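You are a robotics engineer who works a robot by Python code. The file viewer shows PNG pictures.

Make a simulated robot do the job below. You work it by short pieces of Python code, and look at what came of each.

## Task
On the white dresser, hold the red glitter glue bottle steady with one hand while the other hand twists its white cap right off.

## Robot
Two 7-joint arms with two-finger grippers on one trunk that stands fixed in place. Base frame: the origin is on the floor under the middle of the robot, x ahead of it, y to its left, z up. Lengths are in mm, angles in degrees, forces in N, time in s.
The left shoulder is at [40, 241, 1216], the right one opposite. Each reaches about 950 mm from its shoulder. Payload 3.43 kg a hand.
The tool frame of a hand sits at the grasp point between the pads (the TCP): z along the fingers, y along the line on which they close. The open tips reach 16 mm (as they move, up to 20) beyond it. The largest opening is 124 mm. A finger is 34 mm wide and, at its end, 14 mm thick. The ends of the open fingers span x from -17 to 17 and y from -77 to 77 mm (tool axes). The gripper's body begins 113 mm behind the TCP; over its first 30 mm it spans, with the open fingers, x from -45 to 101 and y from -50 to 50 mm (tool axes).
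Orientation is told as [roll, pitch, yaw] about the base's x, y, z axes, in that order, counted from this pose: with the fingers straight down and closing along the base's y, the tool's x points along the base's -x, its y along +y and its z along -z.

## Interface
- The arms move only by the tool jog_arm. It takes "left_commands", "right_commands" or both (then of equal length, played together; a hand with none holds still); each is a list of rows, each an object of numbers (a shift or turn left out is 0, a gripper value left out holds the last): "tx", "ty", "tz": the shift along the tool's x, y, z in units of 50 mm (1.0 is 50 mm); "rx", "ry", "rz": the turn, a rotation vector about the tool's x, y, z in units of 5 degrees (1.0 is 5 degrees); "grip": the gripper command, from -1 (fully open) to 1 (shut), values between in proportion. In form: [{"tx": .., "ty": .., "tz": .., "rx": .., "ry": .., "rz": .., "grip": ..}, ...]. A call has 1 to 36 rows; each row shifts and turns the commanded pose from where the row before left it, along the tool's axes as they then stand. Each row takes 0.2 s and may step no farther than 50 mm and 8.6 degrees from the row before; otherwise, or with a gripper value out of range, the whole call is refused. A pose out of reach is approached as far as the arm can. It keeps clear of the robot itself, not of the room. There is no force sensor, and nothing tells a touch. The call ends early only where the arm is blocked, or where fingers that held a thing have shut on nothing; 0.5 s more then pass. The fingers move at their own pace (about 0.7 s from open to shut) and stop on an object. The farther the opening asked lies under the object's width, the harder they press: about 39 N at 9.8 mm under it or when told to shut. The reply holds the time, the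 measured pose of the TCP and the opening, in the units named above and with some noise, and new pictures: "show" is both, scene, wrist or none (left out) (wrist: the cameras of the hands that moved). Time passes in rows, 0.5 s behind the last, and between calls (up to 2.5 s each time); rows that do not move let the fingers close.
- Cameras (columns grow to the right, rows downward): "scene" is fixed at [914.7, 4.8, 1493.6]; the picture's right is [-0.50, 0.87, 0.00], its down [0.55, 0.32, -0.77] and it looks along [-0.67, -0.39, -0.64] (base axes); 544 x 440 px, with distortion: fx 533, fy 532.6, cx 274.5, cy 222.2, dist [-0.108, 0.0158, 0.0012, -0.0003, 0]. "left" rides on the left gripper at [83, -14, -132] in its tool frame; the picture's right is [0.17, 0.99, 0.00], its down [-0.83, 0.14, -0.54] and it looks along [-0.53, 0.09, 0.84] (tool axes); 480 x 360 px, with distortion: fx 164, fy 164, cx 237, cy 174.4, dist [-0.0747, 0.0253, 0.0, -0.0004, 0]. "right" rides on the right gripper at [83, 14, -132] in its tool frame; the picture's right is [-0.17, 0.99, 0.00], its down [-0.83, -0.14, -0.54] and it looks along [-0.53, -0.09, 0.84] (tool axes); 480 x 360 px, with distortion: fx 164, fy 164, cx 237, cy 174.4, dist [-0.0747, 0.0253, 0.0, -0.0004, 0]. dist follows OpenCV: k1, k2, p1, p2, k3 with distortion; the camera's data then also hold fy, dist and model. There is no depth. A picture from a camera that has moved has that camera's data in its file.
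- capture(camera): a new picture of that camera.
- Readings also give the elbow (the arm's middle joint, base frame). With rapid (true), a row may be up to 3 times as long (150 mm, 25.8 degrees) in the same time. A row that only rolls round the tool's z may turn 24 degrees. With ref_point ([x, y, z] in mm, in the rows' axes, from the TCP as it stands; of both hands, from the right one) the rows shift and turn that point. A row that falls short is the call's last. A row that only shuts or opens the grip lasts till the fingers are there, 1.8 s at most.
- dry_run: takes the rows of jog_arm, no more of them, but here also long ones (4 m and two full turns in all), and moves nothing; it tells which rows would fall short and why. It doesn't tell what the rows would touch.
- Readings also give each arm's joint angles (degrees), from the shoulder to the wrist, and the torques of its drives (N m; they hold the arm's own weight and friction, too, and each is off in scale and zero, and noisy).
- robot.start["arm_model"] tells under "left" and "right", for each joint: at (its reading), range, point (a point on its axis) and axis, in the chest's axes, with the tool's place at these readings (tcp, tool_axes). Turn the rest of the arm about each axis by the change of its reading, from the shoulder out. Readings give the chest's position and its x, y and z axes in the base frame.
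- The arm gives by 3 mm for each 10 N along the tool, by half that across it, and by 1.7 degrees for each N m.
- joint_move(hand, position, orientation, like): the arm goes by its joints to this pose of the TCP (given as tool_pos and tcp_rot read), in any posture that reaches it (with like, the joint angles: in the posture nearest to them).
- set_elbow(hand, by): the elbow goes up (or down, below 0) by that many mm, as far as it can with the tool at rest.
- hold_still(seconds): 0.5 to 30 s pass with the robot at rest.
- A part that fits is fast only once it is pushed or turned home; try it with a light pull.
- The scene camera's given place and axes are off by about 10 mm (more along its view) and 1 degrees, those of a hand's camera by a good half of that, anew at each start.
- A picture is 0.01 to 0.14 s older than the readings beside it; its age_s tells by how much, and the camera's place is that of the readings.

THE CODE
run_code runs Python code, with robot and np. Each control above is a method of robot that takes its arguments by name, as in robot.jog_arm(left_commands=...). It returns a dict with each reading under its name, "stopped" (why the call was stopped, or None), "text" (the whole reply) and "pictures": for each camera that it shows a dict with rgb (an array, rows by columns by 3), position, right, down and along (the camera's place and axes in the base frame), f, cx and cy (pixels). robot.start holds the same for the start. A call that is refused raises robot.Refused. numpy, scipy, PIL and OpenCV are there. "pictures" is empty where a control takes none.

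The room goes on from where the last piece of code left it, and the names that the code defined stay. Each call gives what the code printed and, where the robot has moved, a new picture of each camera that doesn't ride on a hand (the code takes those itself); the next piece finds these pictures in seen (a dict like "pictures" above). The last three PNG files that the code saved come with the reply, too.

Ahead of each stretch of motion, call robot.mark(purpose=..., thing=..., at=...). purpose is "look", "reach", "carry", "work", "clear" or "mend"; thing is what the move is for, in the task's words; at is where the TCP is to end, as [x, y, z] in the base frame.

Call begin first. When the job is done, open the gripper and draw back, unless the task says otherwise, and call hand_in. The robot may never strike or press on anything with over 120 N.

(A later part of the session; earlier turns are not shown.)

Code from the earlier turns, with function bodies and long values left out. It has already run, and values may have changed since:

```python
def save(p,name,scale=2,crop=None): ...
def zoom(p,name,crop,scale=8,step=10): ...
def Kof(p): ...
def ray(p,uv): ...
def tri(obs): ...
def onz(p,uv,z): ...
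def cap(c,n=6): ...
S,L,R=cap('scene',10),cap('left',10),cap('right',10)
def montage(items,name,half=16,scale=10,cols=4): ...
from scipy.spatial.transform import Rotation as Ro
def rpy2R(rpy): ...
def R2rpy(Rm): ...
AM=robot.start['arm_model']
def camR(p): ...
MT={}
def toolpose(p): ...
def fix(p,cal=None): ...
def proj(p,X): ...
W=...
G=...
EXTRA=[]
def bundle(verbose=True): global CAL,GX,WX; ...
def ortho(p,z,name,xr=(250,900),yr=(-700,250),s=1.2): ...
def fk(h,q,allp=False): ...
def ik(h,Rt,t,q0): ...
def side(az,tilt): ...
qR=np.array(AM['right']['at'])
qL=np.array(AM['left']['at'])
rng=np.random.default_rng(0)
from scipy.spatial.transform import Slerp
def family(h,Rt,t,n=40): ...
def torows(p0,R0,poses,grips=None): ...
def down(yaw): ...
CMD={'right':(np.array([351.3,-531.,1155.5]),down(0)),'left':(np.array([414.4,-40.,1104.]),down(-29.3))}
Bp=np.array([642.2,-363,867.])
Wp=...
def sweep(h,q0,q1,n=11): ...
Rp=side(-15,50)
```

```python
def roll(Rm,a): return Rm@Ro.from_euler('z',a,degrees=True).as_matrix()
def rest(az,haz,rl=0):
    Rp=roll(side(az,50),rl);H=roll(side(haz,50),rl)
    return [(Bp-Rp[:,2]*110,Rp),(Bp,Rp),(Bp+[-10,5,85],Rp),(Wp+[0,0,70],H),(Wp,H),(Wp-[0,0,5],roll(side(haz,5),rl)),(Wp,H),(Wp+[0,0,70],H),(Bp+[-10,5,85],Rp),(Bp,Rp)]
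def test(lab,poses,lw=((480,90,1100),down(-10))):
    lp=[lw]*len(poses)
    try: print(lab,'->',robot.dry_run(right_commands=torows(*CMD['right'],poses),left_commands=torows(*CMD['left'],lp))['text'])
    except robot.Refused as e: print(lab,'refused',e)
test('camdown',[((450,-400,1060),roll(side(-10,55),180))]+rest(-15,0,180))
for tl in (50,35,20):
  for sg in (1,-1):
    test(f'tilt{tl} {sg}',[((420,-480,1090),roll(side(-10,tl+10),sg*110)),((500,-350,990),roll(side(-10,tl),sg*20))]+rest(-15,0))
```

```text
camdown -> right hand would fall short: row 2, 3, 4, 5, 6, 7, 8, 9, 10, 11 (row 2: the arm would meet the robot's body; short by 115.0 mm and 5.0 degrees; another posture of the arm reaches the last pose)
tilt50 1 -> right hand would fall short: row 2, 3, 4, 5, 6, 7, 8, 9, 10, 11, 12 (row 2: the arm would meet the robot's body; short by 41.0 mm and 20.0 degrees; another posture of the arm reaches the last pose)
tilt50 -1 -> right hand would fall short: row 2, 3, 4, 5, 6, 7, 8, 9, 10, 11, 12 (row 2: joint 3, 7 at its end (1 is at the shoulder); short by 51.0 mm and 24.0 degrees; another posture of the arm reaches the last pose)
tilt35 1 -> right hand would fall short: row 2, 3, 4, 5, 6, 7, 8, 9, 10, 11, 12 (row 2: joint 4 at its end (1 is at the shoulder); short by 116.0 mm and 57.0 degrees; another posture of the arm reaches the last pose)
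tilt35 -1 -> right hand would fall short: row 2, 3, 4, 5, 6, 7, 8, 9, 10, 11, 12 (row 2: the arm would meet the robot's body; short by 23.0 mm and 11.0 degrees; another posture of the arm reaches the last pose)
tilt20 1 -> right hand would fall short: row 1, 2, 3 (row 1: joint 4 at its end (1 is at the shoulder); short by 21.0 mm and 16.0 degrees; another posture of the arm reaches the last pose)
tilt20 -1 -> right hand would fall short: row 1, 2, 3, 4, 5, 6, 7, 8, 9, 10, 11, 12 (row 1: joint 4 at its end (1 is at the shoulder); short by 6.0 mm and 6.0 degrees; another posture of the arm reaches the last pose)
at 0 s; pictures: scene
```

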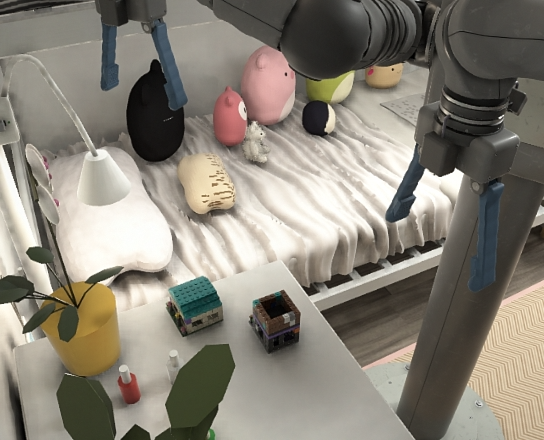

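```python
import time
def dr(poses,h='right'):
    try: return robot.dry_run(**{h+'_commands':torows(*CMD[h],poses)})['text']
    except robot.Refused as e: return 'refused '+str(e)
t0=time.time();good=[];n=0
while time.time()-t0<50:
    p1=rng.uniform([390,-540,1050],[480,-420,1160]);p2=rng.uniform([470,-400,960],[550,-320,1060])
    a1,t1,r1=rng.uniform([-70,30,60],[10,70,130]);a2,t2,r2=rng.uniform([-50,20,-10],[15,50,50])
    poses=[(p1,roll(side(a1,t1),r1)),(p2,roll(side(a2,t2),r2))]+rest(-15,0)[:2]
    s=dr(poses);n+=1
    if s.startswith('every'): good.append((p1,p2,a1,t1,r1,a2,t2,r2));print(p1,np.array([a1,t1,r1]),p2,np.array([a2,t2,r2]))
    elif '3, 4' not in s: print('  near',p1,np.array([a1,t1,r1]),p2,np.array([a2,t2,r2]),s[28:130])
print(n)
```

```text
near [ 424.5 -520.2 1091.8] [-35.1  54.1 119.5] [ 471.  -333.8 1009.6] [-31.1  28.   -7. ]  row 2 (row 2: joint 4 at its end (1 is at the shoulder); short by 104.0 mm and 65.0 degrees; another 
[ 440.7 -531.6 1142.6] [-60.9  50.9  99.8] [ 503.4 -368.6  973.5] [-16.3  38.4  42.7]
  near [ 474.8 -526.6 1134.6] [-42.   67.3 125.1] [ 471.6 -381.1 1047.1] [ 2.  31.9 41.5]  row 2 (row 2: joint 4 at its end (1 is at the shoulder); short by 50.0 mm and 36.0 degrees; another p
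[ 459.1 -537.9 1064.3] [-31.3  34.3  99.7] [ 490.7 -330.4  992.2] [-43.8  24.2  38.1]
  near [ 412.  -532.6 1116.2] [-38.2  64.6 112.1] [ 481.7 -395.8 1043.1] [-36.9  22.5   0.3]  row 2 (row 2: joint 4 at its end (1 is at the shoulder); short by 16.0 mm and 11.0 degrees; another p
  near [ 463.6 -498.5 1126.1] [-68.9  54.1  66.8] [ 549.1 -343.9 1050.7] [ 6.7 48.8 -8. ]  row 2, 3 (row 2: the arm would meet the robot's body; short by 30.0 mm and 23.0 degrees; another post
  near [ 474.2 -532.6 1110. ] [-50.3  64.4  72.4] [ 487.8 -343.8 1041.8] [-18.8  23.9   8.5]  row 2 (row 2: joint 4 at its end (1 is at the shoulder); short by 61.0 mm and 29.0 degrees; another p
  near [ 444.7 -536.2 1104.8] [-56.9  33.5  81.4] [ 496.5 -372.2 1055.9] [-8.2 28.1 32.3]  row 2, 3 (row 2: joint 4 at its end (1 is at the shoulder); short by 119.0 mm and 57.0 degrees; anoth
  near [ 452.6 -487.4 1141.8] [-64.3  43.9  99.4] [ 495.9 -350.1 1014. ] [13.4 43.5 18.9]  row 2 (row 2: joint 4 at its end (1 is at the shoulder); short by 125.0 mm and 93.0 degrees; another 
[ 442.5 -527.6 1159.6] [-67.8  39.6 128.2] [ 522.3 -363.1 1016.6] [-44.7  24.3  24.4]
[ 410.  -530.  1066.6] [-69.6  31.3 129.3] [ 480.  -370.1  983.8] [-34.1  21.2  27.6]
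  near [ 449.1 -538.6 1055.8] [-64.4  42.8  86.5] [ 471.9 -354.1 1038.7] [ 8.5 39.4 14.3]  row 2 (row 2: joint 4 at its end (1 is at the shoulder); short by 117.0 mm and 81.0 degrees; another 
[ 476.6 -539.6 1058.6] [-53.2  45.9  82.8] [ 524.3 -382.6 1026.4] [-34.   43.3   8.2]
  near [ 472.3 -517.4 1148.4] [-66.2  63.5  71.5] [ 482.3 -376.3 1058.4] [-16.3  48.7  -2.9]  row 2 (row 2: the arm would meet the robot's body; short by 34.0 mm and 24.0 degrees; another posture
  near [ 430.6 -486.9 1085.6] [-49.   32.9 128.1] [ 492.3 -361.2 1000.8] [-12.8  30.1  40.4]  row 1, 2, 3 (row 1: joint 4 at its end (1 is at the shoulder); short by 7.0 mm and 4.0 degrees; anoth
[ 454.2 -522.1 1062.1] [-51.7  55.1  68.4] [ 483.9 -367.2  984.5] [-36.2  47.4  -2.9]
[ 463.5 -502.  1088. ] [-61.2  40.4 115.4] [ 541.1 -326.7 1017.4] [-25.4  47.8  12.8]
  near [ 475.2 -491.8 1125.5] [-31.8  31.1  70.3] [ 483.5 -333.3  992.8] [ 2.9 40.3 -9.7]  row 2 (row 2: joint 4 at its end (1 is at the shoulder); short by 168.0 mm and 84.0 degrees; another 
[ 457.7 -506.5 1124.9] [-60.4  61.2  76. ] [ 492.1 -332.7  983.8] [-38.7  37.1  -6.3]
  near [ 392.7 -491.3 1104.1] [-55.3  31.8  83. ] [ 538.5 -345.8  995.2] [-45.9  25.3  29. ]  row 1, 2 (row 1: joint 4 at its end (1 is at the shoulder); short by 13.0 mm and 12.0 degrees; anothe
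91
at 0 s; pictures: scene
```

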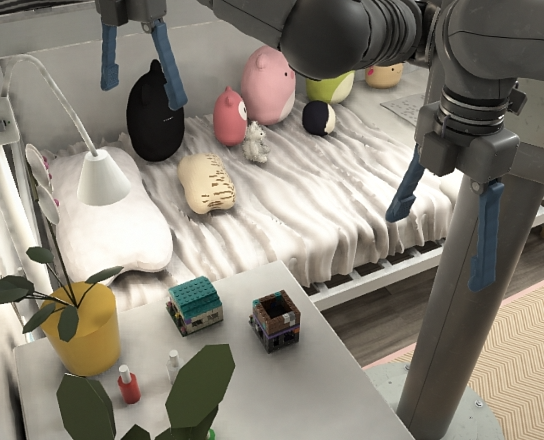

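```python
from scipy.spatial.transform import RotationSpline
from scipy.interpolate import PchipInterpolator
def smooth(start,wps,vmax=35,wmax=8.,n=None,ramp=2.):
    P=np.array([start[0]]+[w[0] for w in wps],float);Q=Ro.from_matrix([start[1]]+[w[1] for w in wps])
    seg=[max(np.linalg.norm(P[i+1]-P[i])/vmax,np.degrees((Q[i].inv()*Q[i+1]).magnitude())/wmax,1e-3) for i in range(len(P)-1)]
    T=np.r_[0,np.cumsum(seg)];ts=np.linspace(0,T[-1],600)
    fp=PchipInterpolator(T,P);fr=RotationSpline(T,Q) if len(T)>2 else Slerp(T,Q)
    p=fp(ts);q=fr(ts)
    c=np.r_[0,np.cumsum(np.maximum(np.linalg.norm(np.diff(p,axis=0),axis=1)/vmax,np.degrees((q[:-1].inv()*q[1:]).magnitude())/wmax)+1e-9)]
    def prof(n):
        k=np.arange(n);return np.minimum(1,np.minimum(k+1,n-k)/(ramp+.5))
    if n is None:
        n=1
        while prof(n).sum()<c[-1]: n+=1
    v=prof(n);s=np.cumsum(v)/v.sum()*c[-1];tt=np.clip(np.interp(s,c,ts),0,T[-1])
    return [(fp(t),fr(t).as_matrix()) for t in tt]
def g_of(gap): return 1-gap/62.
AZ=-20;Rp=side(AZ,50)
for wps in ([((455,-500,1090),roll(side(-58,52),85)),((505,-350,1000),roll(side(-32,46),8))],
            [((440,-490,1095),roll(side(-62,50),90)),((505,-350,1000),roll(side(-35,44),12))],
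            [((440,-470,1095),roll(side(-62,50),90)),((505,-350,1000),roll(side(-35,44),15))],
            [((445,-505,1095),roll(side(-62,47),95)),((505,-355,1000),roll(side(-36,42),15))]):
    path=smooth(CMD['right'],wps+[(Bp-Rp[:,2]*105,Rp)],wmax=8.4,ramp=1.5)
    print(len(path),dr(path),'|',dr(path[1::2]+rest(AZ,0)[1:]))
```

```text
22 every row is in reach | right hand would fall short: row 14, 15, 16, 17, 18, 19 (row 14: the arm would meet the robot's body; short by 114.0 mm and 8.0 degrees; another posture of the arm reaches the last pose)
22 every row is in reach | right hand would fall short: row 14, 15, 16, 17, 18, 19 (row 14: the arm would meet the other arm; short by 114.0 mm and 8.0 degrees; another posture of the arm reaches the last pose)
22 right hand would fall short: row 6, 7, 8, 9, 10, 11, 12, 13, 14, 15, 19, 20, 21, 22 (row 6: the arm would meet the robot's body; short by 10.0 mm and 5.0 degrees; another posture of the arm reaches the last pose) | right hand would fall short: row 3, 4, 5, 6, 7, 8, 9, 10, 11, 12, 13, 14, 15, 16, 17, 18, 19, 20 (row 3: the arm would meet the robot's body; short by 11.0 mm and 5.0 degrees; another posture of the arm reaches the last pose)
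23 every row is in reach | right hand would fall short: row 14, 15, 16, 17, 18, 19 (row 14: the arm would meet the other arm; short by 114.0 mm and 8.0 degrees; another posture of the arm reaches the last pose)
at 0 s; pictures: scene
```

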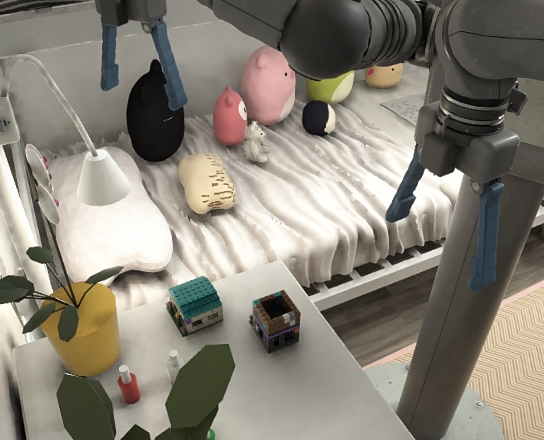

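```python
path=smooth(CMD['right'],[((450,-500,1092),roll(side(-60,50),88)),((505,-350,1000),roll(side(-34,45),10)),(Bp-Rp[:,2]*105,Rp)],wmax=8.3,ramp=1.5)
print(len(path),dr(path))
for p,Rm in path: print(p,p-245*Rm[:,2])
for haz in (-10,0,10):
    test(str(haz),path[1::2]+rest(AZ,haz)[1:],((500,110,1100),down(0)))
```

```text
23 every row is in reach
[ 360.9 -529.7 1150.1] [ 357.1 -516.5 1394.8]
[ 379.5 -526.4 1139.7] [ 366.  -487.  1381.2]
[ 397.3 -522.4 1129.6] [ 371.8 -458.  1364.6]
[ 413.9 -517.7 1119.7] [ 374.9 -430.2 1345.2]
[ 428.8 -512.3 1110. ] [ 375.7 -404.4 1323.5]
[ 441.4 -506.1 1100.4] [ 374.4 -381.4 1300.4]
[ 450.8 -499.3 1091.1] [ 370.8 -361.9 1277.5]
[ 457.5 -490.4 1082.6] [ 366.5 -344.6 1257.2]
[ 462.8 -478.9 1075. ] [ 362.6 -328.5 1240.5]
[ 466.8 -465.7 1068.3] [ 359.1 -313.7 1227.4]
[ 470.  -451.5 1062.1] [ 356.1 -300.  1217.3]
[ 472.7 -436.9 1056.3] [ 353.6 -287.4 1209.6]
[ 475.1 -422.2 1050.5] [ 351.8 -276.  1203.6]
[ 477.7 -407.9 1044.6] [ 350.7 -265.9 1198.7]
[ 480.6 -394.1 1038.3] [ 350.4 -257.5 1194.5]
[ 484.1 -381.3 1031.5] [ 350.9 -251.  1190.5]
[ 488.5 -369.9 1023.8] [ 352.4 -247.2 1186.4]
[ 494.1 -360.1 1015.2] [ 355.  -246.5 1181.8]
[ 501.1 -352.6 1005.2] [ 359.  -249.9 1176.3]
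[ 512.4 -347.5  992.8] [ 367.1 -258.  1168.6]
[ 536.9 -343.6  975.2] [ 389.1 -268.8 1155.8]
[ 564.9 -340.9  956.8] [ 416.4 -280.2 1142. ]
[ 578.8 -339.9  947.4] [ 430.8 -286.1 1135.1]
-10 -> every row is in reach
0 -> every row is in reach
10 -> every row is in reach
at 0 s; pictures: scene
```

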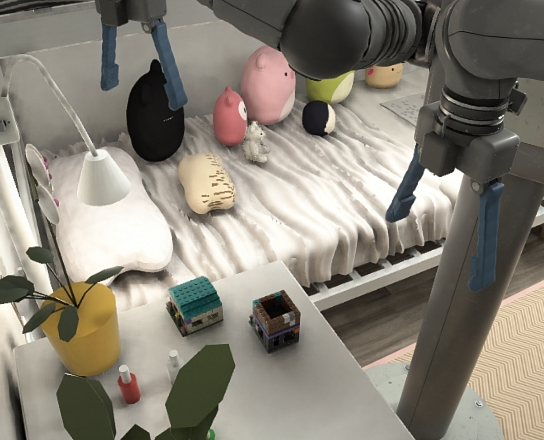

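```python
LAST={}
def go(right=None,left=None,gr=None,gl=None,check=True):
    global LAST
    kw={}
    if right is not None: kw['right_commands']=torows(*CMD['right'],right,gr)
    if left is not None: kw['left_commands']=torows(*CMD['left'],left,gl)
    if check:
        s=robot.dry_run(**kw)['text']
        if not s.startswith('every'): raise RuntimeError(s)
    r=robot.jog_arm(**kw);LAST=r
    if right is not None: CMD['right']=(np.array(right[-1][0],float),right[-1][1])
    if left is not None: CMD['left']=(np.array(left[-1][0],float),left[-1][1])
    print(r['text'])
    if r['stopped']: raise RuntimeError('stopped '+str(r['stopped']))
    return r
robot.mark(purpose='reach',thing='red glitter glue bottle',at=[float(v) for v in path[-1][0]])
r=go(right=path,gr=[g_of(46)]*len(path))
print(CMD['right'][0],R2rpy(CMD['right'][1]))
R1=cap('right');L1=cap('left');S1=cap('scene')
print(toolpose(R1)[1],R2rpy(toolpose(R1)[0]),toolpose(L1)[1],R2rpy(toolpose(L1)[0]))
zoom(R1,'a.png',(0,0,480,360),3,20);zoom(L1,'b.png',(0,0,480,360),2,20)
```

```text
clock: 5.7
left_tool_pos: [414.7, -39.7, 1104.0]
left_tcp_rot: [-0.1, 0.0, -29.3]
left_finger_gap: 124.0
left_joint angles: [116.7, 12.4, -97.8, 102.6, -95.6, 99.9, -153.2]
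left_joint torques: [19.36, 1.48, 8.02, -5.97, 0.05, -0.17, 0.1]
left_elbow: [367.0, 288.6, 1376.4]
right_tool_pos: [578.5, -340.8, 948.3]
right_tcp_rot: [0.2, 39.9, 160.2]
right_finger_gap: 46.1
right_joint angles: [23.1, -3.2, 10.0, 120.6, 120.5, 128.5, -44.3]
right_joint torques: [14.35, -0.62, -4.21, 3.75, -0.02, -0.34, -0.1]
right_elbow: [210.7, -228.7, 890.2]
right joints allow a turn about the tool's z of: [30.0, -180.0]
chest position: [-1.3, -0.5, 1215.4]
chest axes: [[1.0, 0.0, 0.0], [0.0, 1.0, 0.0], [0.0, 0.0, 1.0]]
[ 578.8 -339.9  947.4] [  0.  40. 160.]
Traceback (most recent call last):
  File "code18", line 21, in <module>
    print(toolpose(R1)[1],R2rpy(toolpose(R1)[0]),toolpose(L1)[1],R2rpy(toolpose(L1)[0]))
          ~~~~~~~~^^^^
  File "code6", line 15, in toolpose
    Rm,tm=MT[p['cam']];Rt=camR(p)@Rm.T;return Rt,p['position']-Rt@tm
             ~^^^^^^^
KeyError: 'cam'
at 6 s; pictures: scene
```

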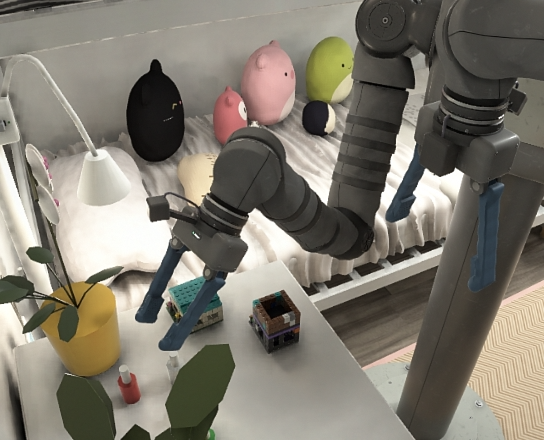

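```python
_cap=cap
def cap(c,n=6):
    p=_cap(c,n);p['cam']=c;return p
R1['cam']='right';L1['cam']='left';S1['cam']='scene'
print(toolpose(R1)[1],R2rpy(toolpose(R1)[0]),toolpose(L1)[1],R2rpy(toolpose(L1)[0]))
print(proj(fix(R1),[WX['cap'],WX['sh'],WX['base']]))
zoom(R1,'a.png',(0,0,480,360),3,20);zoom(S1,'b.png',(90,170,290,420),5)
c=proj(fix(R1),WX['sh'])[0].astype(int);zoom(R1,'c.png',(c[0]-60,c[1]-40,c[0]+60,c[1]+80),9)
```

```text
[ 579.6 -341.4  947.2] [  0.3  39.8 160.1] [ 414.1  -40.4 1104. ] [ -0.   -0.1 -29.3]
[[235.3 131.6]
 [237.1 138.2]
 [239.2 146.6]]
at 6 s; pictures: a.png, b.png, c.png
```

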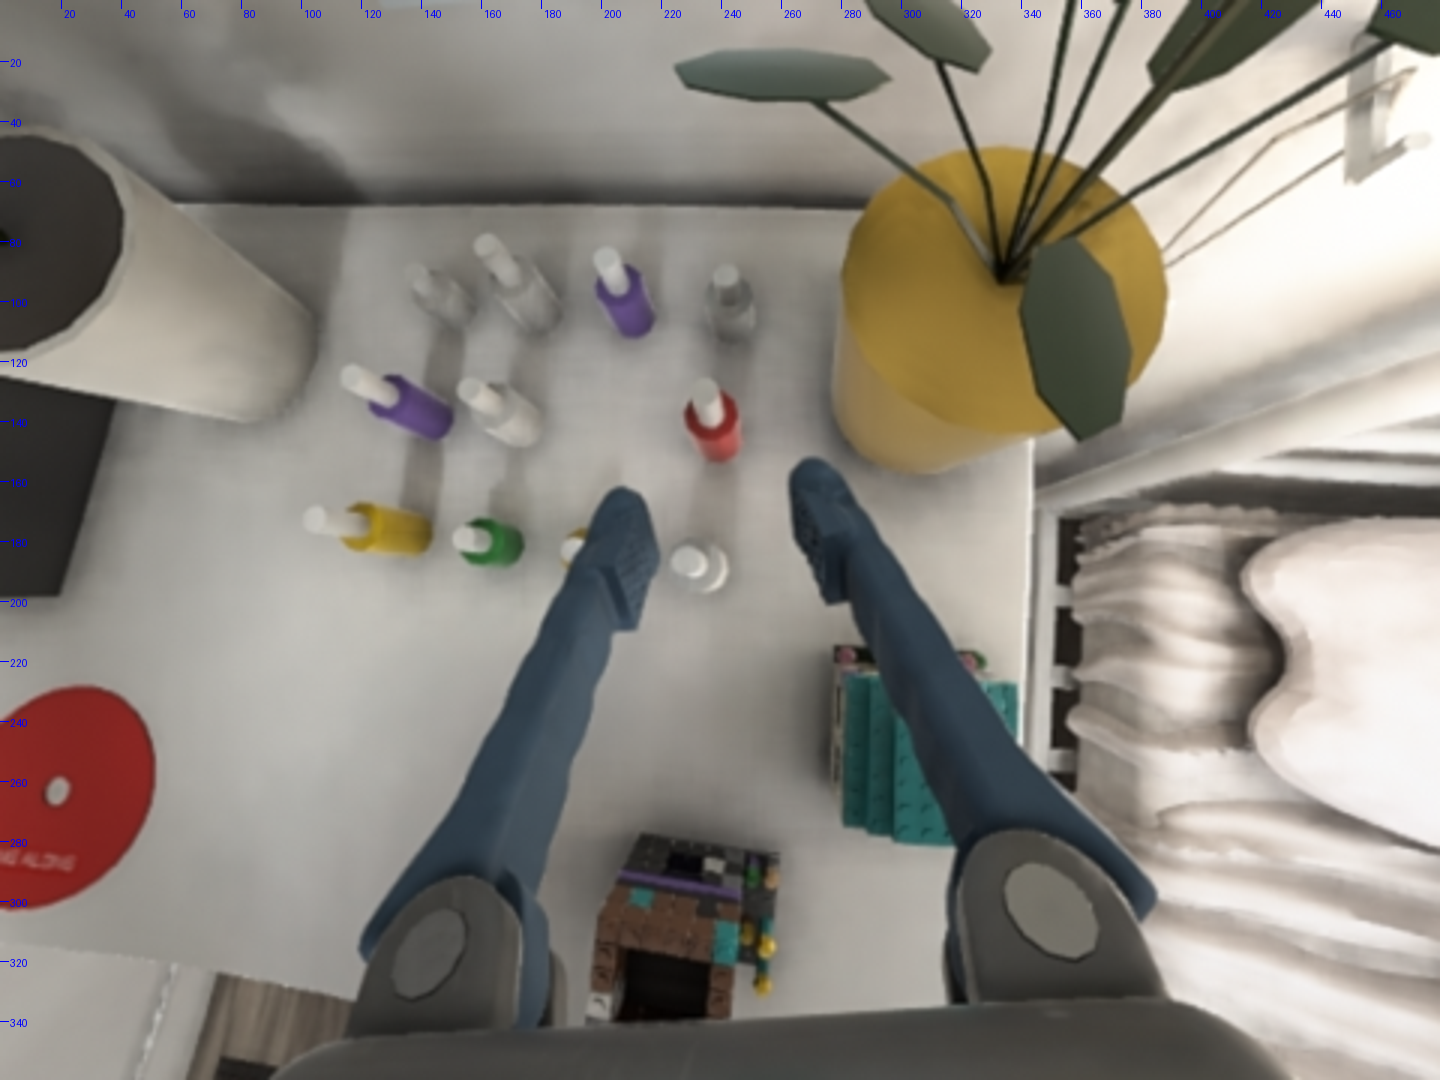

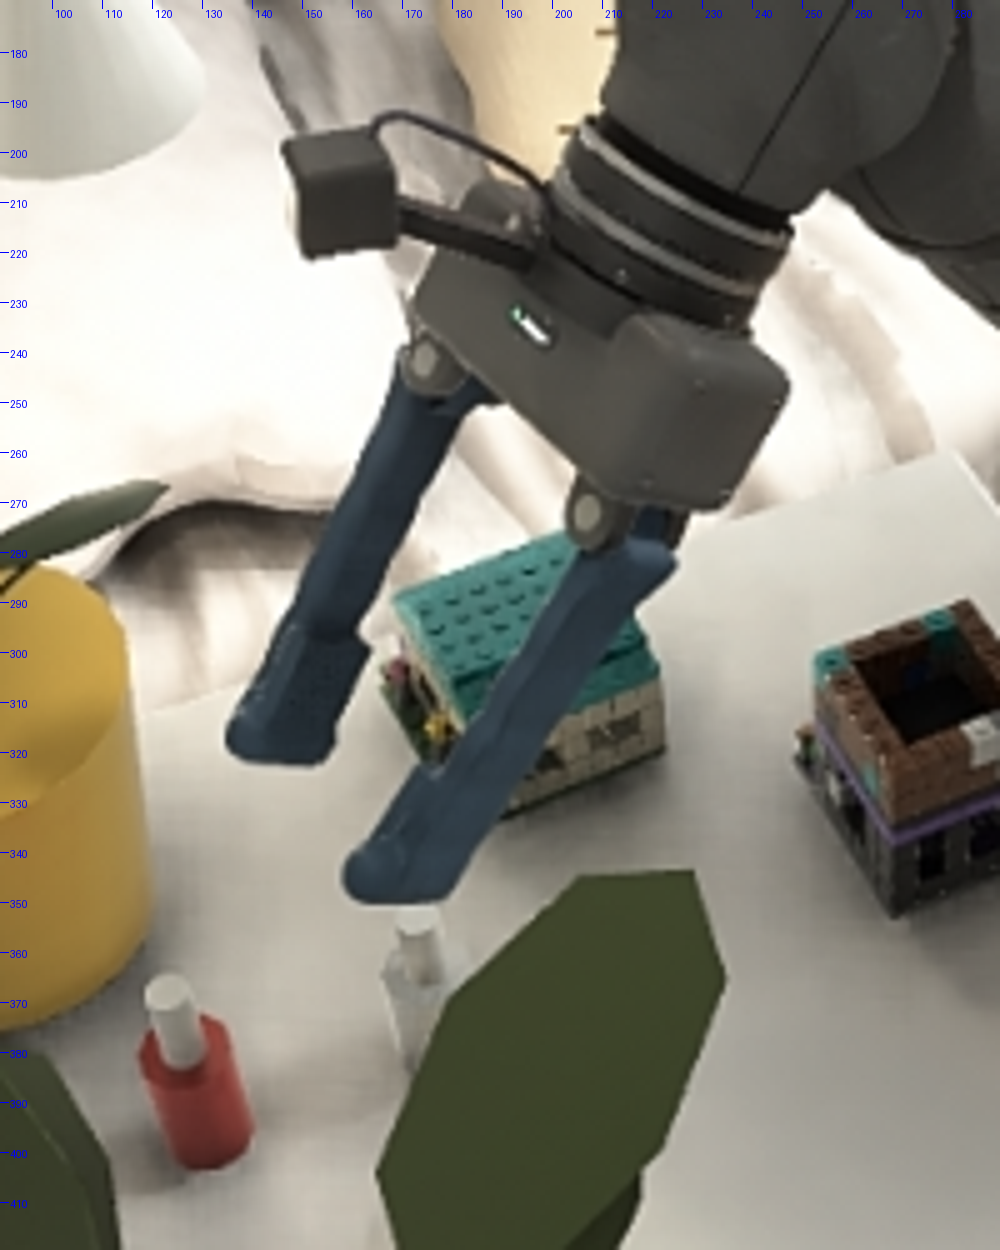

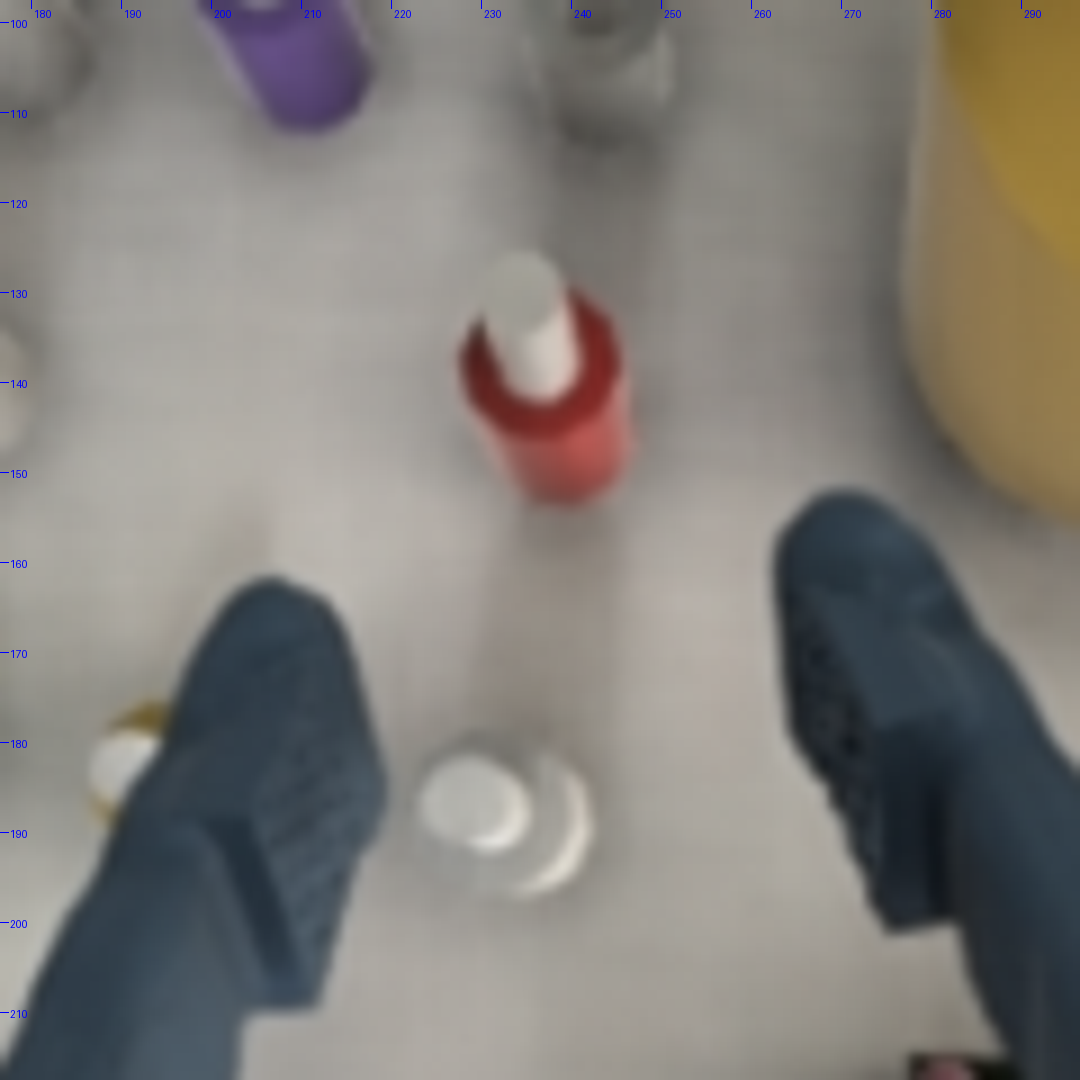

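```python
def repose(p,r=None):
    h=p['cam'];r=r or LAST
    Rt,t=toolpose(p)
    t2=(t+np.array(r[h+'_tool_pos'])+CMD[h][0])/3
    R2=Ro.from_matrix([Rt,rpy2R(r[h+'_tcp_rot']),CMD[h][1]]).mean().as_matrix()
    Rm,tm=MT[h];p['position']=t2+R2@tm;p['right'],p['down'],p['along']=(R2@Rm).T
    return p
repose(R1)
W['cap'].append((R1,(234.6,130),.4));W['sh'].append((R1,(236.6,137.7),.4));W['base'].append((R1,(239.3,146.3),.5))
W['green'].append((R1,(155.3,179.2)));W['purple'].append((R1,(201.7,85.8)))
W['clear']=[(S,(173.2,352.7)),(L,(164.2,208.3)),(R1,(228.3,186.6))]
W['soil']=[(S,(77,307.3)),(R,(275,210)),(R1,(334,93.5))]
W['rdisc']=[(R,(431.6,173.8)),(R1,(18.6,263.3))]
W['h2a'].append((R1,(241.8,316),1))
W['leaf2']=[(S,(123,266.5)),(R1,(360,146),1)]
W.pop('back')
T1=toolpose(R1)
G+= [(S1,T1,'piv',1,-1,(207.2,272.2),.7),(S1,T1,'piv',1,1,(174.4,241.8),.7)]
EXTRA.append(lambda w:np.r_[(w['cap'][:2]-w['sh'][:2])/.3,(w['base'][:2]-w['sh'][:2])/.3,(w['base'][2]-w['corner'][2])/1.5,(w['base'][2]+1-w['rdisc'][2])/1.,(w['base'][2]+1-w['disc'][2])/1.])
bundle()
Rt,t=T1
def tool(X,T): return T[0].T@(X-T[1])
for uv in [(211.5,209.3),(275,201)]:
    o,d=ray(fix(R1),uv);o=tool(o,T1);d=Rt.T@d;print('pad corner',o+d*(-12.5-o[0])/d[0])
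q=np.array(LAST['right_joint angles'])
for p,Rm in rest(AZ,0):
    q,e=ik('right',Rm,p,q);print(q,round(e,1),fk('right',q,True)[2][3],fk('right',q,True)[2][5])
```

```text
cap right [0.2 1.2]
clear left [-0.2  1. ]
cost 15.13298174732644 bolts [246.7  43.4  -5.3   1.3   0.3]
scene [12.2, -3.34, -14.64, 0.8, 0.81, -0.03] [1.8 1.7 1.4 0.1 0.1 0.1]
left [-2.25, 4.76, -0.36, 0.0, -0.11, 0.05] [0.9 0.4 1.3 0.1 0.1 0.1]
right [3.2, -2.94, 4.64, -0.32, 0.51, 0.12] [0.9 0.3 1.3 0.1 0.1 0.1]
piv [  14.1   38.2 -105.5] [0.9 0.4 1.3]
k [ 12.6  56.2 -22.3] [0.8 0.5 1.3]
tip [15.7 71.6 13.6] [1.4 1.6 2.6]
end [ 0.  70.3 16. ] [0.1 1.4 0.9]
cap [ 642.5 -362.4  907.2] [0.7 0.5 1.6]
sh [ 642.5 -362.4  880.6] [0.7 0.5 1.7]
base [ 642.5 -362.4  840.1] [0.7 0.5 1.7]
corner [ 284.5 -318.5  839.6] [1.3 1.  1.8]
rug [ 138.2 -446.4    5.3] [3.2 3.2 4.8]
disc [731.6 208.3 841.3] [2.7 2.3 1.9]
green [ 648.1 -228.3  877.2] [1.4 1.2 2.4]
purple [ 732.4 -353.5  894.1] [2.4 0.9 2.8]
h2a [ 447.5 -270.7  905.9] [1.1 0.8 1.8]
h2b [ 416.4 -251.4  906.3] [1.2 0.9 1.9]
h2c [ 435.3 -202.   907.7] [1.3 0.9 1.9]
clear [ 584.3 -322.8  900.6] [0.9 0.7 2. ]
soil [ 613.2 -467.4  941.2] [0.8 1.  1.7]
rdisc [646.9  83.4 841.2] [1.8 2.4 1.9]
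leaf2 [ 556.2 -418.1  998. ] [1.  1.5 2.2]
pad corner [-12.5 -28.2 -21. ]
pad corner [-12.5  28.  -20.9]
[ 23.   -3.2   9.7 121.4 119.9 129.7 -44.8] 0.0 [ 211.6 -226.1  890.9] [ 427.8 -285.  1139. ]
[ 24.2  -6.   16.4 102.6 135.  100.9 -31.9] 0.0 [ 217.2 -211.8  895. ] [ 494.2 -309.1 1054.7]
[ 29.9  -2.6  12.3 109.6 125.3 121.  -40.6] 0.0 [ 249.1 -231.5  913.5] [ 484.2 -304.1 1139.7]
[  9.8 -16.6 -22.4 128.5 107.9 129.4 -40.2] 0.0 [ 127.6 -125.2  878.1] [ 347.5  -75.  1124.7]
[  2.2 -13.5 -22.  123.9 120.6 110.6 -26. ] 0.0 [  82.3 -144.5  863.6] [ 347.5  -75.  1054.7]
[ -2.7  17.3 -47.1 114.4  97.3  61.2  57.4] 0.0 [  44.3 -328.3  858.6] [260.9 -75.  883.4]
[ 25.7  19.6 -50.3 123.9 137.7 124.2   9.9] 0.0 [ 211.  -341.5  906.1] [ 347.5  -75.  1054.7]
[ 38.6  21.5 -53.8 128.5 137.1 141.4   5.1] 0.0 [ 272.7 -352.2  953.7] [ 347.5  -75.  1124.7]
[ 31.9  33.5 -18.5 109.6 157.4 118.7   0.5] 0.0 [ 229.5 -435.2  967.5] [ 484.2 -304.1 1139.7]
[ 24.   28.2 -15.5 102.6 158.5 102.5   5. ] 0.0 [ 200.3 -407.2  929.5] [ 494.2 -309.1 1054.7]
at 6 s; pictures: none, as the robot has not moved
```

```python
HOME=np.array([642.5,-362.4,868.]);Pg=HOME-10*Rp[:,2]
robot.mark(purpose='reach',thing='red glitter glue bottle',at=Pg.tolist())
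r=go(right=smooth(CMD['right'],[(Pg,Rp)],vmax=22,ramp=2))
R2=repose(cap('right'));S2=cap('scene')
print(proj(fix(R2),[WX['cap'],WX['sh'],WX['base']]))
zoom(R2,'a.png',(170,100,310,230),7);zoom(S2,'b.png',(70,240,250,430),5)
```

```text
clock: 7.3
left_tool_pos: [414.7, -39.7, 1104.0]
left_tcp_rot: [-0.1, 0.1, -29.3]
left_finger_gap: 124.0
left_joint angles: [116.7, 12.4, -97.8, 102.6, -95.6, 99.9, -153.2]
left_joint torques: [19.26, 1.86, 7.98, -5.76, 0.06, -0.21, 0.08]
left_elbow: [367.0, 288.6, 1376.4]
right_tool_pos: [635.2, -360.1, 875.5]
right_tcp_rot: [0.1, 40.0, 160.1]
right_finger_gap: 46.1
right_joint angles: [23.9, -5.8, 15.6, 104.6, 133.8, 103.4, -32.8]
right_joint torques: [15.68, -0.88, -5.26, 5.76, 0.14, -0.39, -0.01]
right_elbow: [212.1, -217.3, 894.1]
right joints allow a turn about the tool's z of: [20.0, -180.0]
chest position: [-1.3, -0.5, 1215.4]
chest axes: [[1.0, 0.0, 0.0], [0.0, 1.0, 0.0], [0.0, 0.0, 1.0]]
[[235.3 167.4]
 [238.6 172.4]
 [241.9 177.4]]
at 7 s; pictures: scene, a.png, b.png
```

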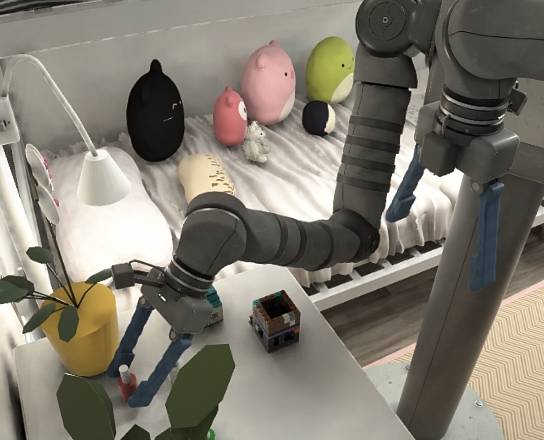

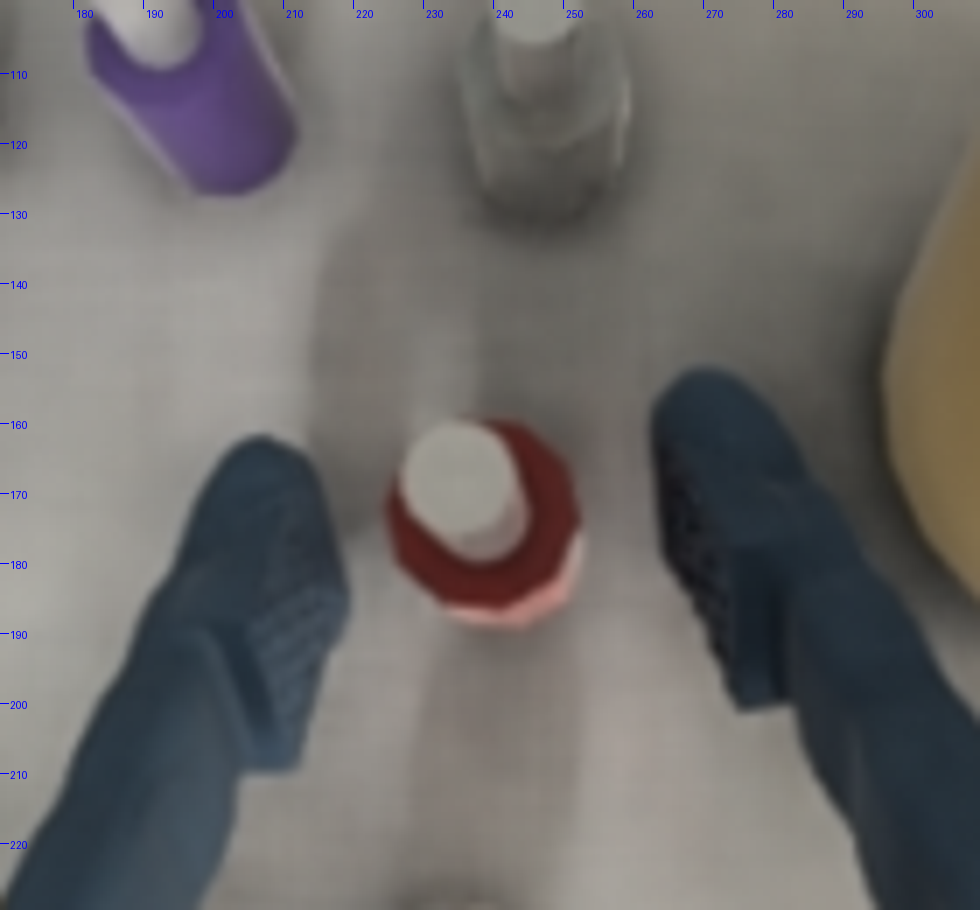

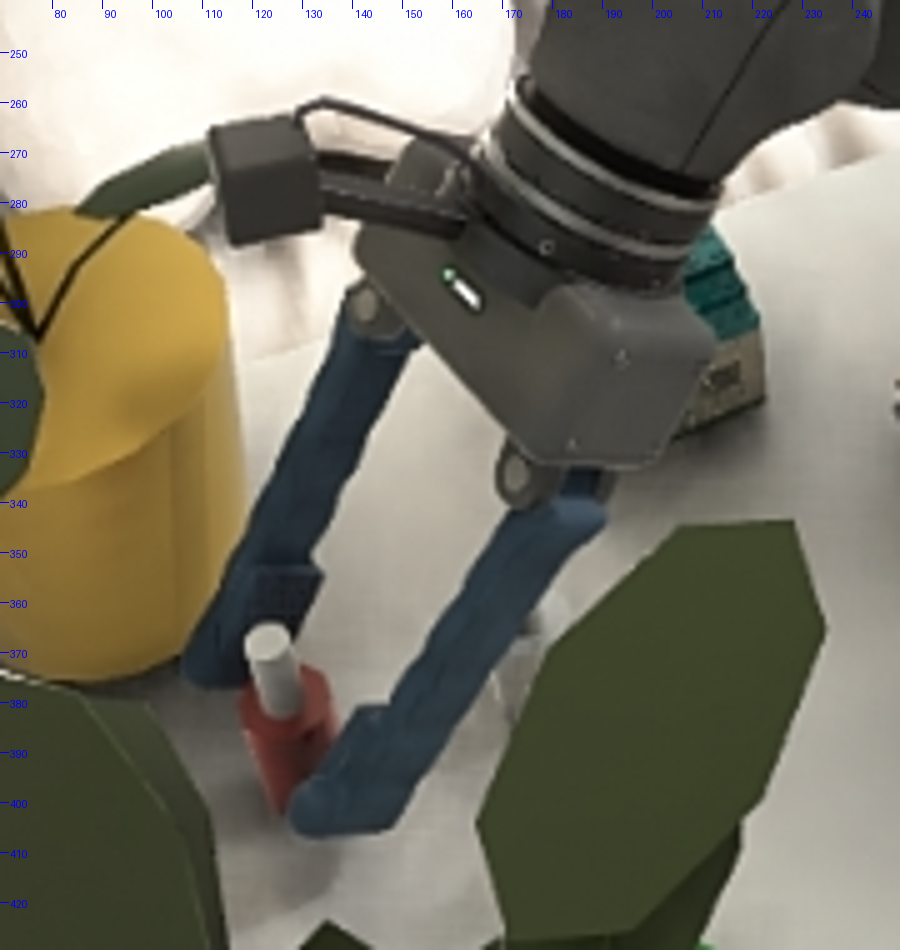

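```python
W['cap'].append((R2,(235,167.3),.4));W['sh'].append((R2,(238.4,172.6),.4))
r=go(right=[CMD['right']],gr=[g_of(16)])
R3=repose(cap('right'));S3=cap('scene')
zoom(R3,'a.png',(170,100,310,230),7);zoom(S3,'b.png',(90,330,200,430),8)
```

```text
clock: 8.0
left_tool_pos: [414.7, -39.7, 1103.9]
left_tcp_rot: [-0.1, 0.1, -29.3]
left_finger_gap: 124.0
left_joint angles: [116.7, 12.4, -97.8, 102.5, -95.6, 99.9, -153.3]
left_joint torques: [19.77, 1.92, 7.96, -5.58, 0.04, -0.26, 0.14]
left_elbow: [367.0, 288.6, 1376.4]
right_tool_pos: [635.2, -360.1, 875.3]
right_tcp_rot: [0.1, 40.0, 160.0]
right_finger_gap: 25.3
right_joint angles: [23.9, -5.8, 15.6, 104.6, 133.9, 103.4, -32.7]
right_joint torques: [17.41, -0.22, -5.7, 6.44, -0.06, -0.38, -0.13]
right_elbow: [212.1, -217.3, 894.1]
right joints allow a turn about the tool's z of: [20.0, -180.0]
chest position: [-1.3, -0.5, 1215.4]
chest axes: [[1.0, 0.0, 0.0], [0.0, 1.0, 0.0], [0.0, 0.0, 1.0]]
at 8 s; pictures: scene, a.png, b.png
```

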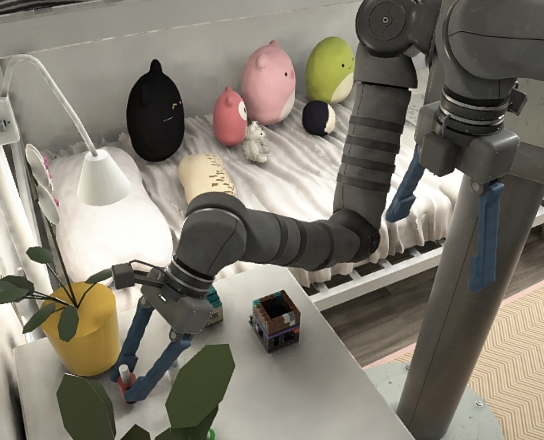

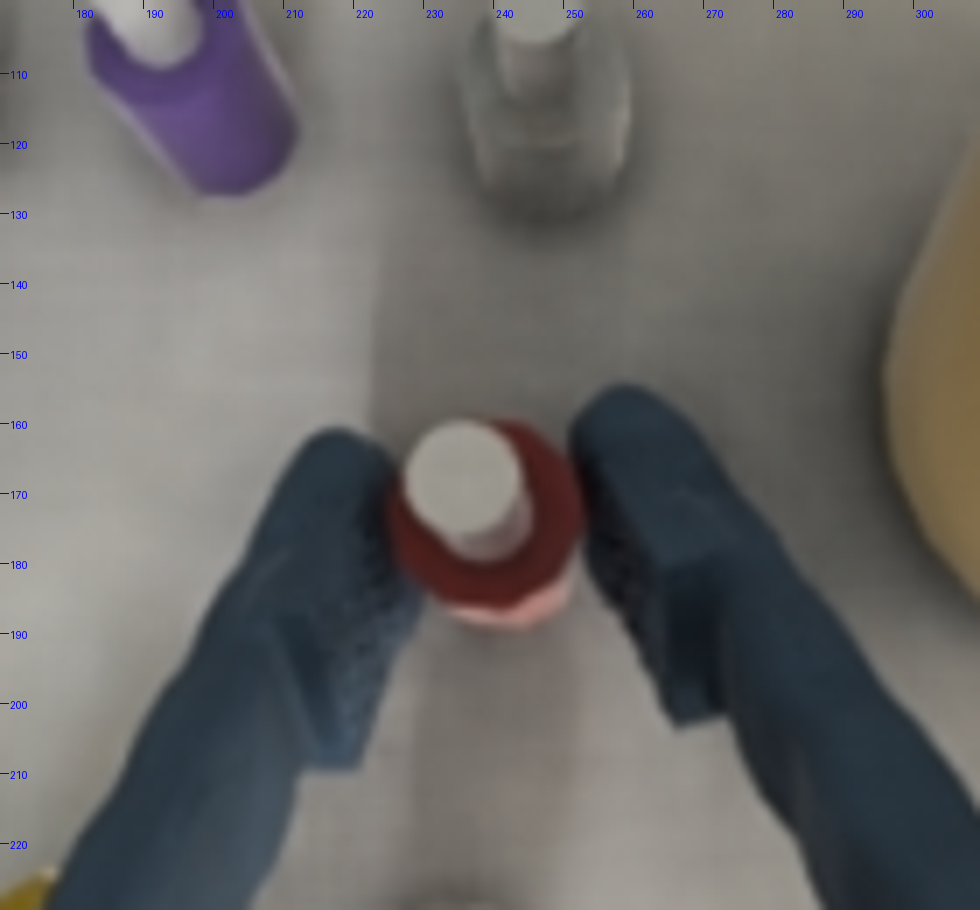

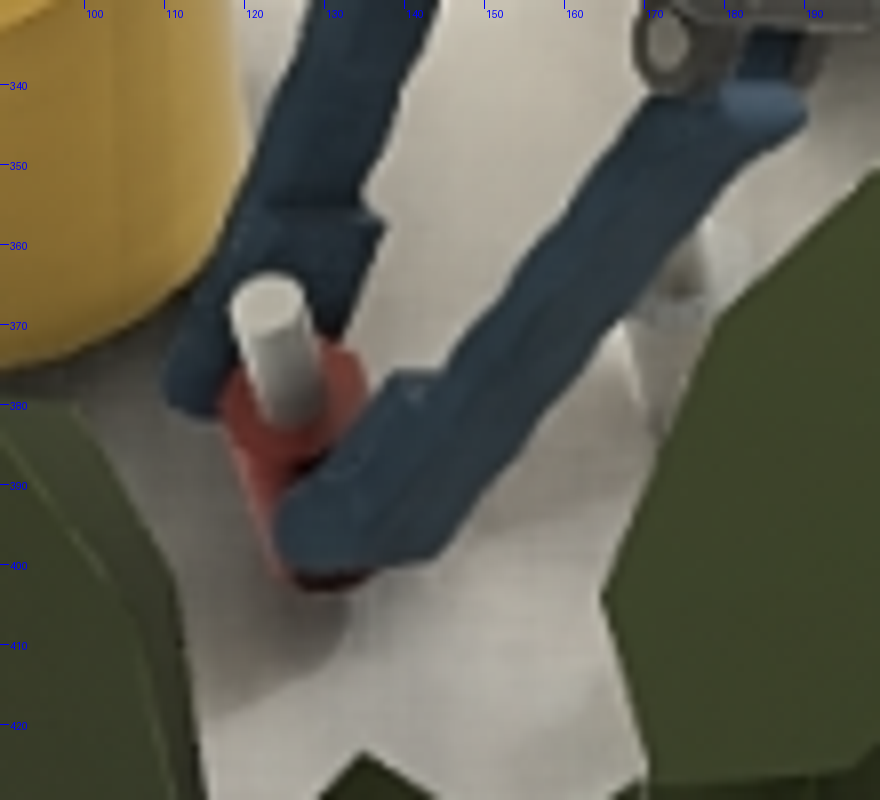

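```python
bundle(False);Sf,Lf=fix(S),fix(L)
E=np.array([onz(Sf,(280,259.5),840),onz(Sf,(361.5,368),840),onz(Sf,(414.5,439),840),onz(Lf,(200,124.5),840),onz(Lf,(300,147),840),onz(fix(R1),(110,331),840)])[:,:2]
print(E);v=np.linalg.svd(E-E.mean(0))[2][0];v*=np.sign(v[1]);u=np.array([v[1],-v[0]]);print(np.round(u,3).tolist(),(E-E.mean(0))@u)
U=lambda p:(np.array(p)[:2]-E.mean(0))@u
WS=np.array([515.,-85,868]);print('u',U(WS),WX['cap'],WX['sh'],WX['base'])
HAZ=-5;H50=side(HAZ,50);H8=side(HAZ,8)
Pw=WS-10*H50[:,2];Ph=np.r_[WS[:2],862]-4*H8[:,2]
carry=smooth(CMD['right'],[(Pg+[-2,3,60],Rp),(Pg+[-35,65,95],side(-17,50)),(Pw+[25,-60,75],side(-7,50)),(Pw+[0,0,20],H50),(Pw+[0,0,6],H50)],vmax=32)
carry+=[(Pw+[0,0,2],H50),(Pw+[0,0,-.3],H50)]
LW=(np.array([520.,95,1060]),down(-15))
lpath=smooth(CMD['left'],[LW],n=9);lpath+=[LW]*(len(carry)-len(lpath))
for a,b in zip(carry,lpath): print(a[0]+10*a[1][:,2]-[0,0,28],b[0])
top=lambda z,y:(np.r_[WS[:2],z],down(y))
rr=[(Ph,H8)]*7;ll=[top(990,-30),top(906,-30),top(906,60),top(906,170),top(906,260),top(906,280),top(950,280)]
print(robot.dry_run(right_commands=torows(*CMD['right'],carry+rr),left_commands=torows(*CMD['left'],lpath+ll))['text'],len(carry))
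```

```text
cap right [0.3 1.2]
clear left [-0.2  1. ]
[[ 285.  -317.7]
 [ 433.   -95.9]
 [ 505.7   12. ]
 [ 413.4 -133. ]
 [ 554.9   87.7]
 [ 473.7  -36.5]]
[0.833, -0.554] [-1.4 -0.9 -0.1  3.3 -1.   0.1]
u 61.34995395382469 [ 642.6 -362.3  907.3] [ 642.5 -362.3  880.6] [ 642.5 -362.3  840.1]
[ 642.4 -362.3  852.3] [ 420.1  -32.7 1101.6]
[ 641.9 -361.5  876.9] [ 431.5  -18.1 1096.9]
[ 638.9 -356.6  906.8] [ 445.8    0.1 1090.9]
[ 626.9 -334.5  924.2] [ 460.1   18.4 1085. ]
[ 613.4 -308.5  933.7] [ 474.3   36.6 1079. ]
[ 599.8 -280.8  934.7] [ 488.6   54.9 1073.1]
[ 586.8 -252.8  933. ] [ 502.9   73.1 1067.1]
[ 574.2 -224.6  930.1] [ 514.3   87.7 1062.4]
[ 561.9 -196.5  926.1] [ 520.   95. 1060.]
[ 549.9 -168.5  920.7] [ 520.   95. 1060.]
[ 538.1 -140.8  913.6] [ 520.   95. 1060.]
[ 527.4 -115.2  900.3] [ 520.   95. 1060.]
[518.4 -93.4 880.6] [ 520.   95. 1060.]
[515.  -85.  858.3] [ 520.   95. 1060.]
[515. -85. 846.] [ 520.   95. 1060.]
[515. -85. 842.] [ 520.   95. 1060.]
[515.  -85.  839.7] [ 520.   95. 1060.]
every row is in reach 17
at 8 s; pictures: scene
```

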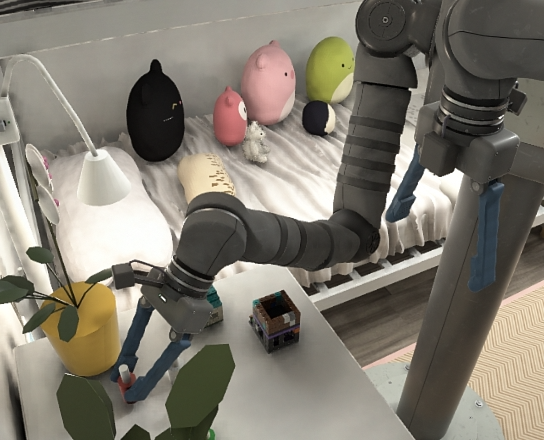

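```python
carry[-1]=(Pw+[0,0,-.6],H50)
robot.mark(purpose='carry',thing='red glitter glue bottle',at=carry[-1][0].tolist())
r=go(right=carry,left=lpath,gl=[g_of(34)]*len(carry))
R4=repose(cap('right'));S4=cap('scene');L4=repose(cap('left'))
pts=[np.r_[WS[:2],z] for z in (907.3,880.6,840.1)]
for p in (R4,S4,L4): print(p['cam'],proj(fix(p),pts))
def zc(p,name,X,half=50,scale=9):
    c=proj(fix(p),X)[0].astype(int);zoom(p,name,(c[0]-half,c[1]-half,c[0]+half,c[1]+half),scale)
zoom(R4,'a.png',(170,100,310,230),7);zc(S4,'b.png',pts[1]);zc(L4,'c.png',pts[1],35,13)
```

```text
clock: 11.8
left_tool_pos: [521.3, 94.8, 1060.4]
left_tcp_rot: [-0.1, -0.4, -15.0]
left_finger_gap: 34.0
left_joint angles: [113.5, 27.5, -107.3, 97.5, -100.1, 97.9, -159.4]
left_joint torques: [21.66, -0.44, 8.43, -4.93, 0.02, -0.23, 0.14]
left_elbow: [353.6, 383.5, 1345.0]
right_tool_pos: [507.9, -84.3, 875.8]
right_tcp_rot: [0.0, 40.0, 175.0]
right_finger_gap: 25.3
right_joint angles: [7.2, -6.5, -27.0, 123.6, 117.1, 119.0, -18.5]
right_joint torques: [9.9, -6.55, -3.28, 5.37, -0.17, -0.52, -0.08]
right_elbow: [110.4, -186.4, 858.3]
left joints allow a turn about the tool's z of: [10.0, -360.0]
right joints allow a turn about the tool's z of: [0.0, -220.0]
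chest position: [-1.3, -0.5, 1215.4]
chest axes: [[1.0, 0.0, 0.0], [0.0, 1.0, 0.0], [0.0, 0.0, 1.0]]
right [[235.2 167.7]
 [238.6 172.8]
 [241.9 177.7]]
scene [[351.2 386.1]
 [349.1 397.4]
 [346.1 413.6]]
left [[136.9 131.8]
 [143.9 127.4]
 [152.9 121.7]]
at 12 s; pictures: scene, a.png, b.png, c.png
```

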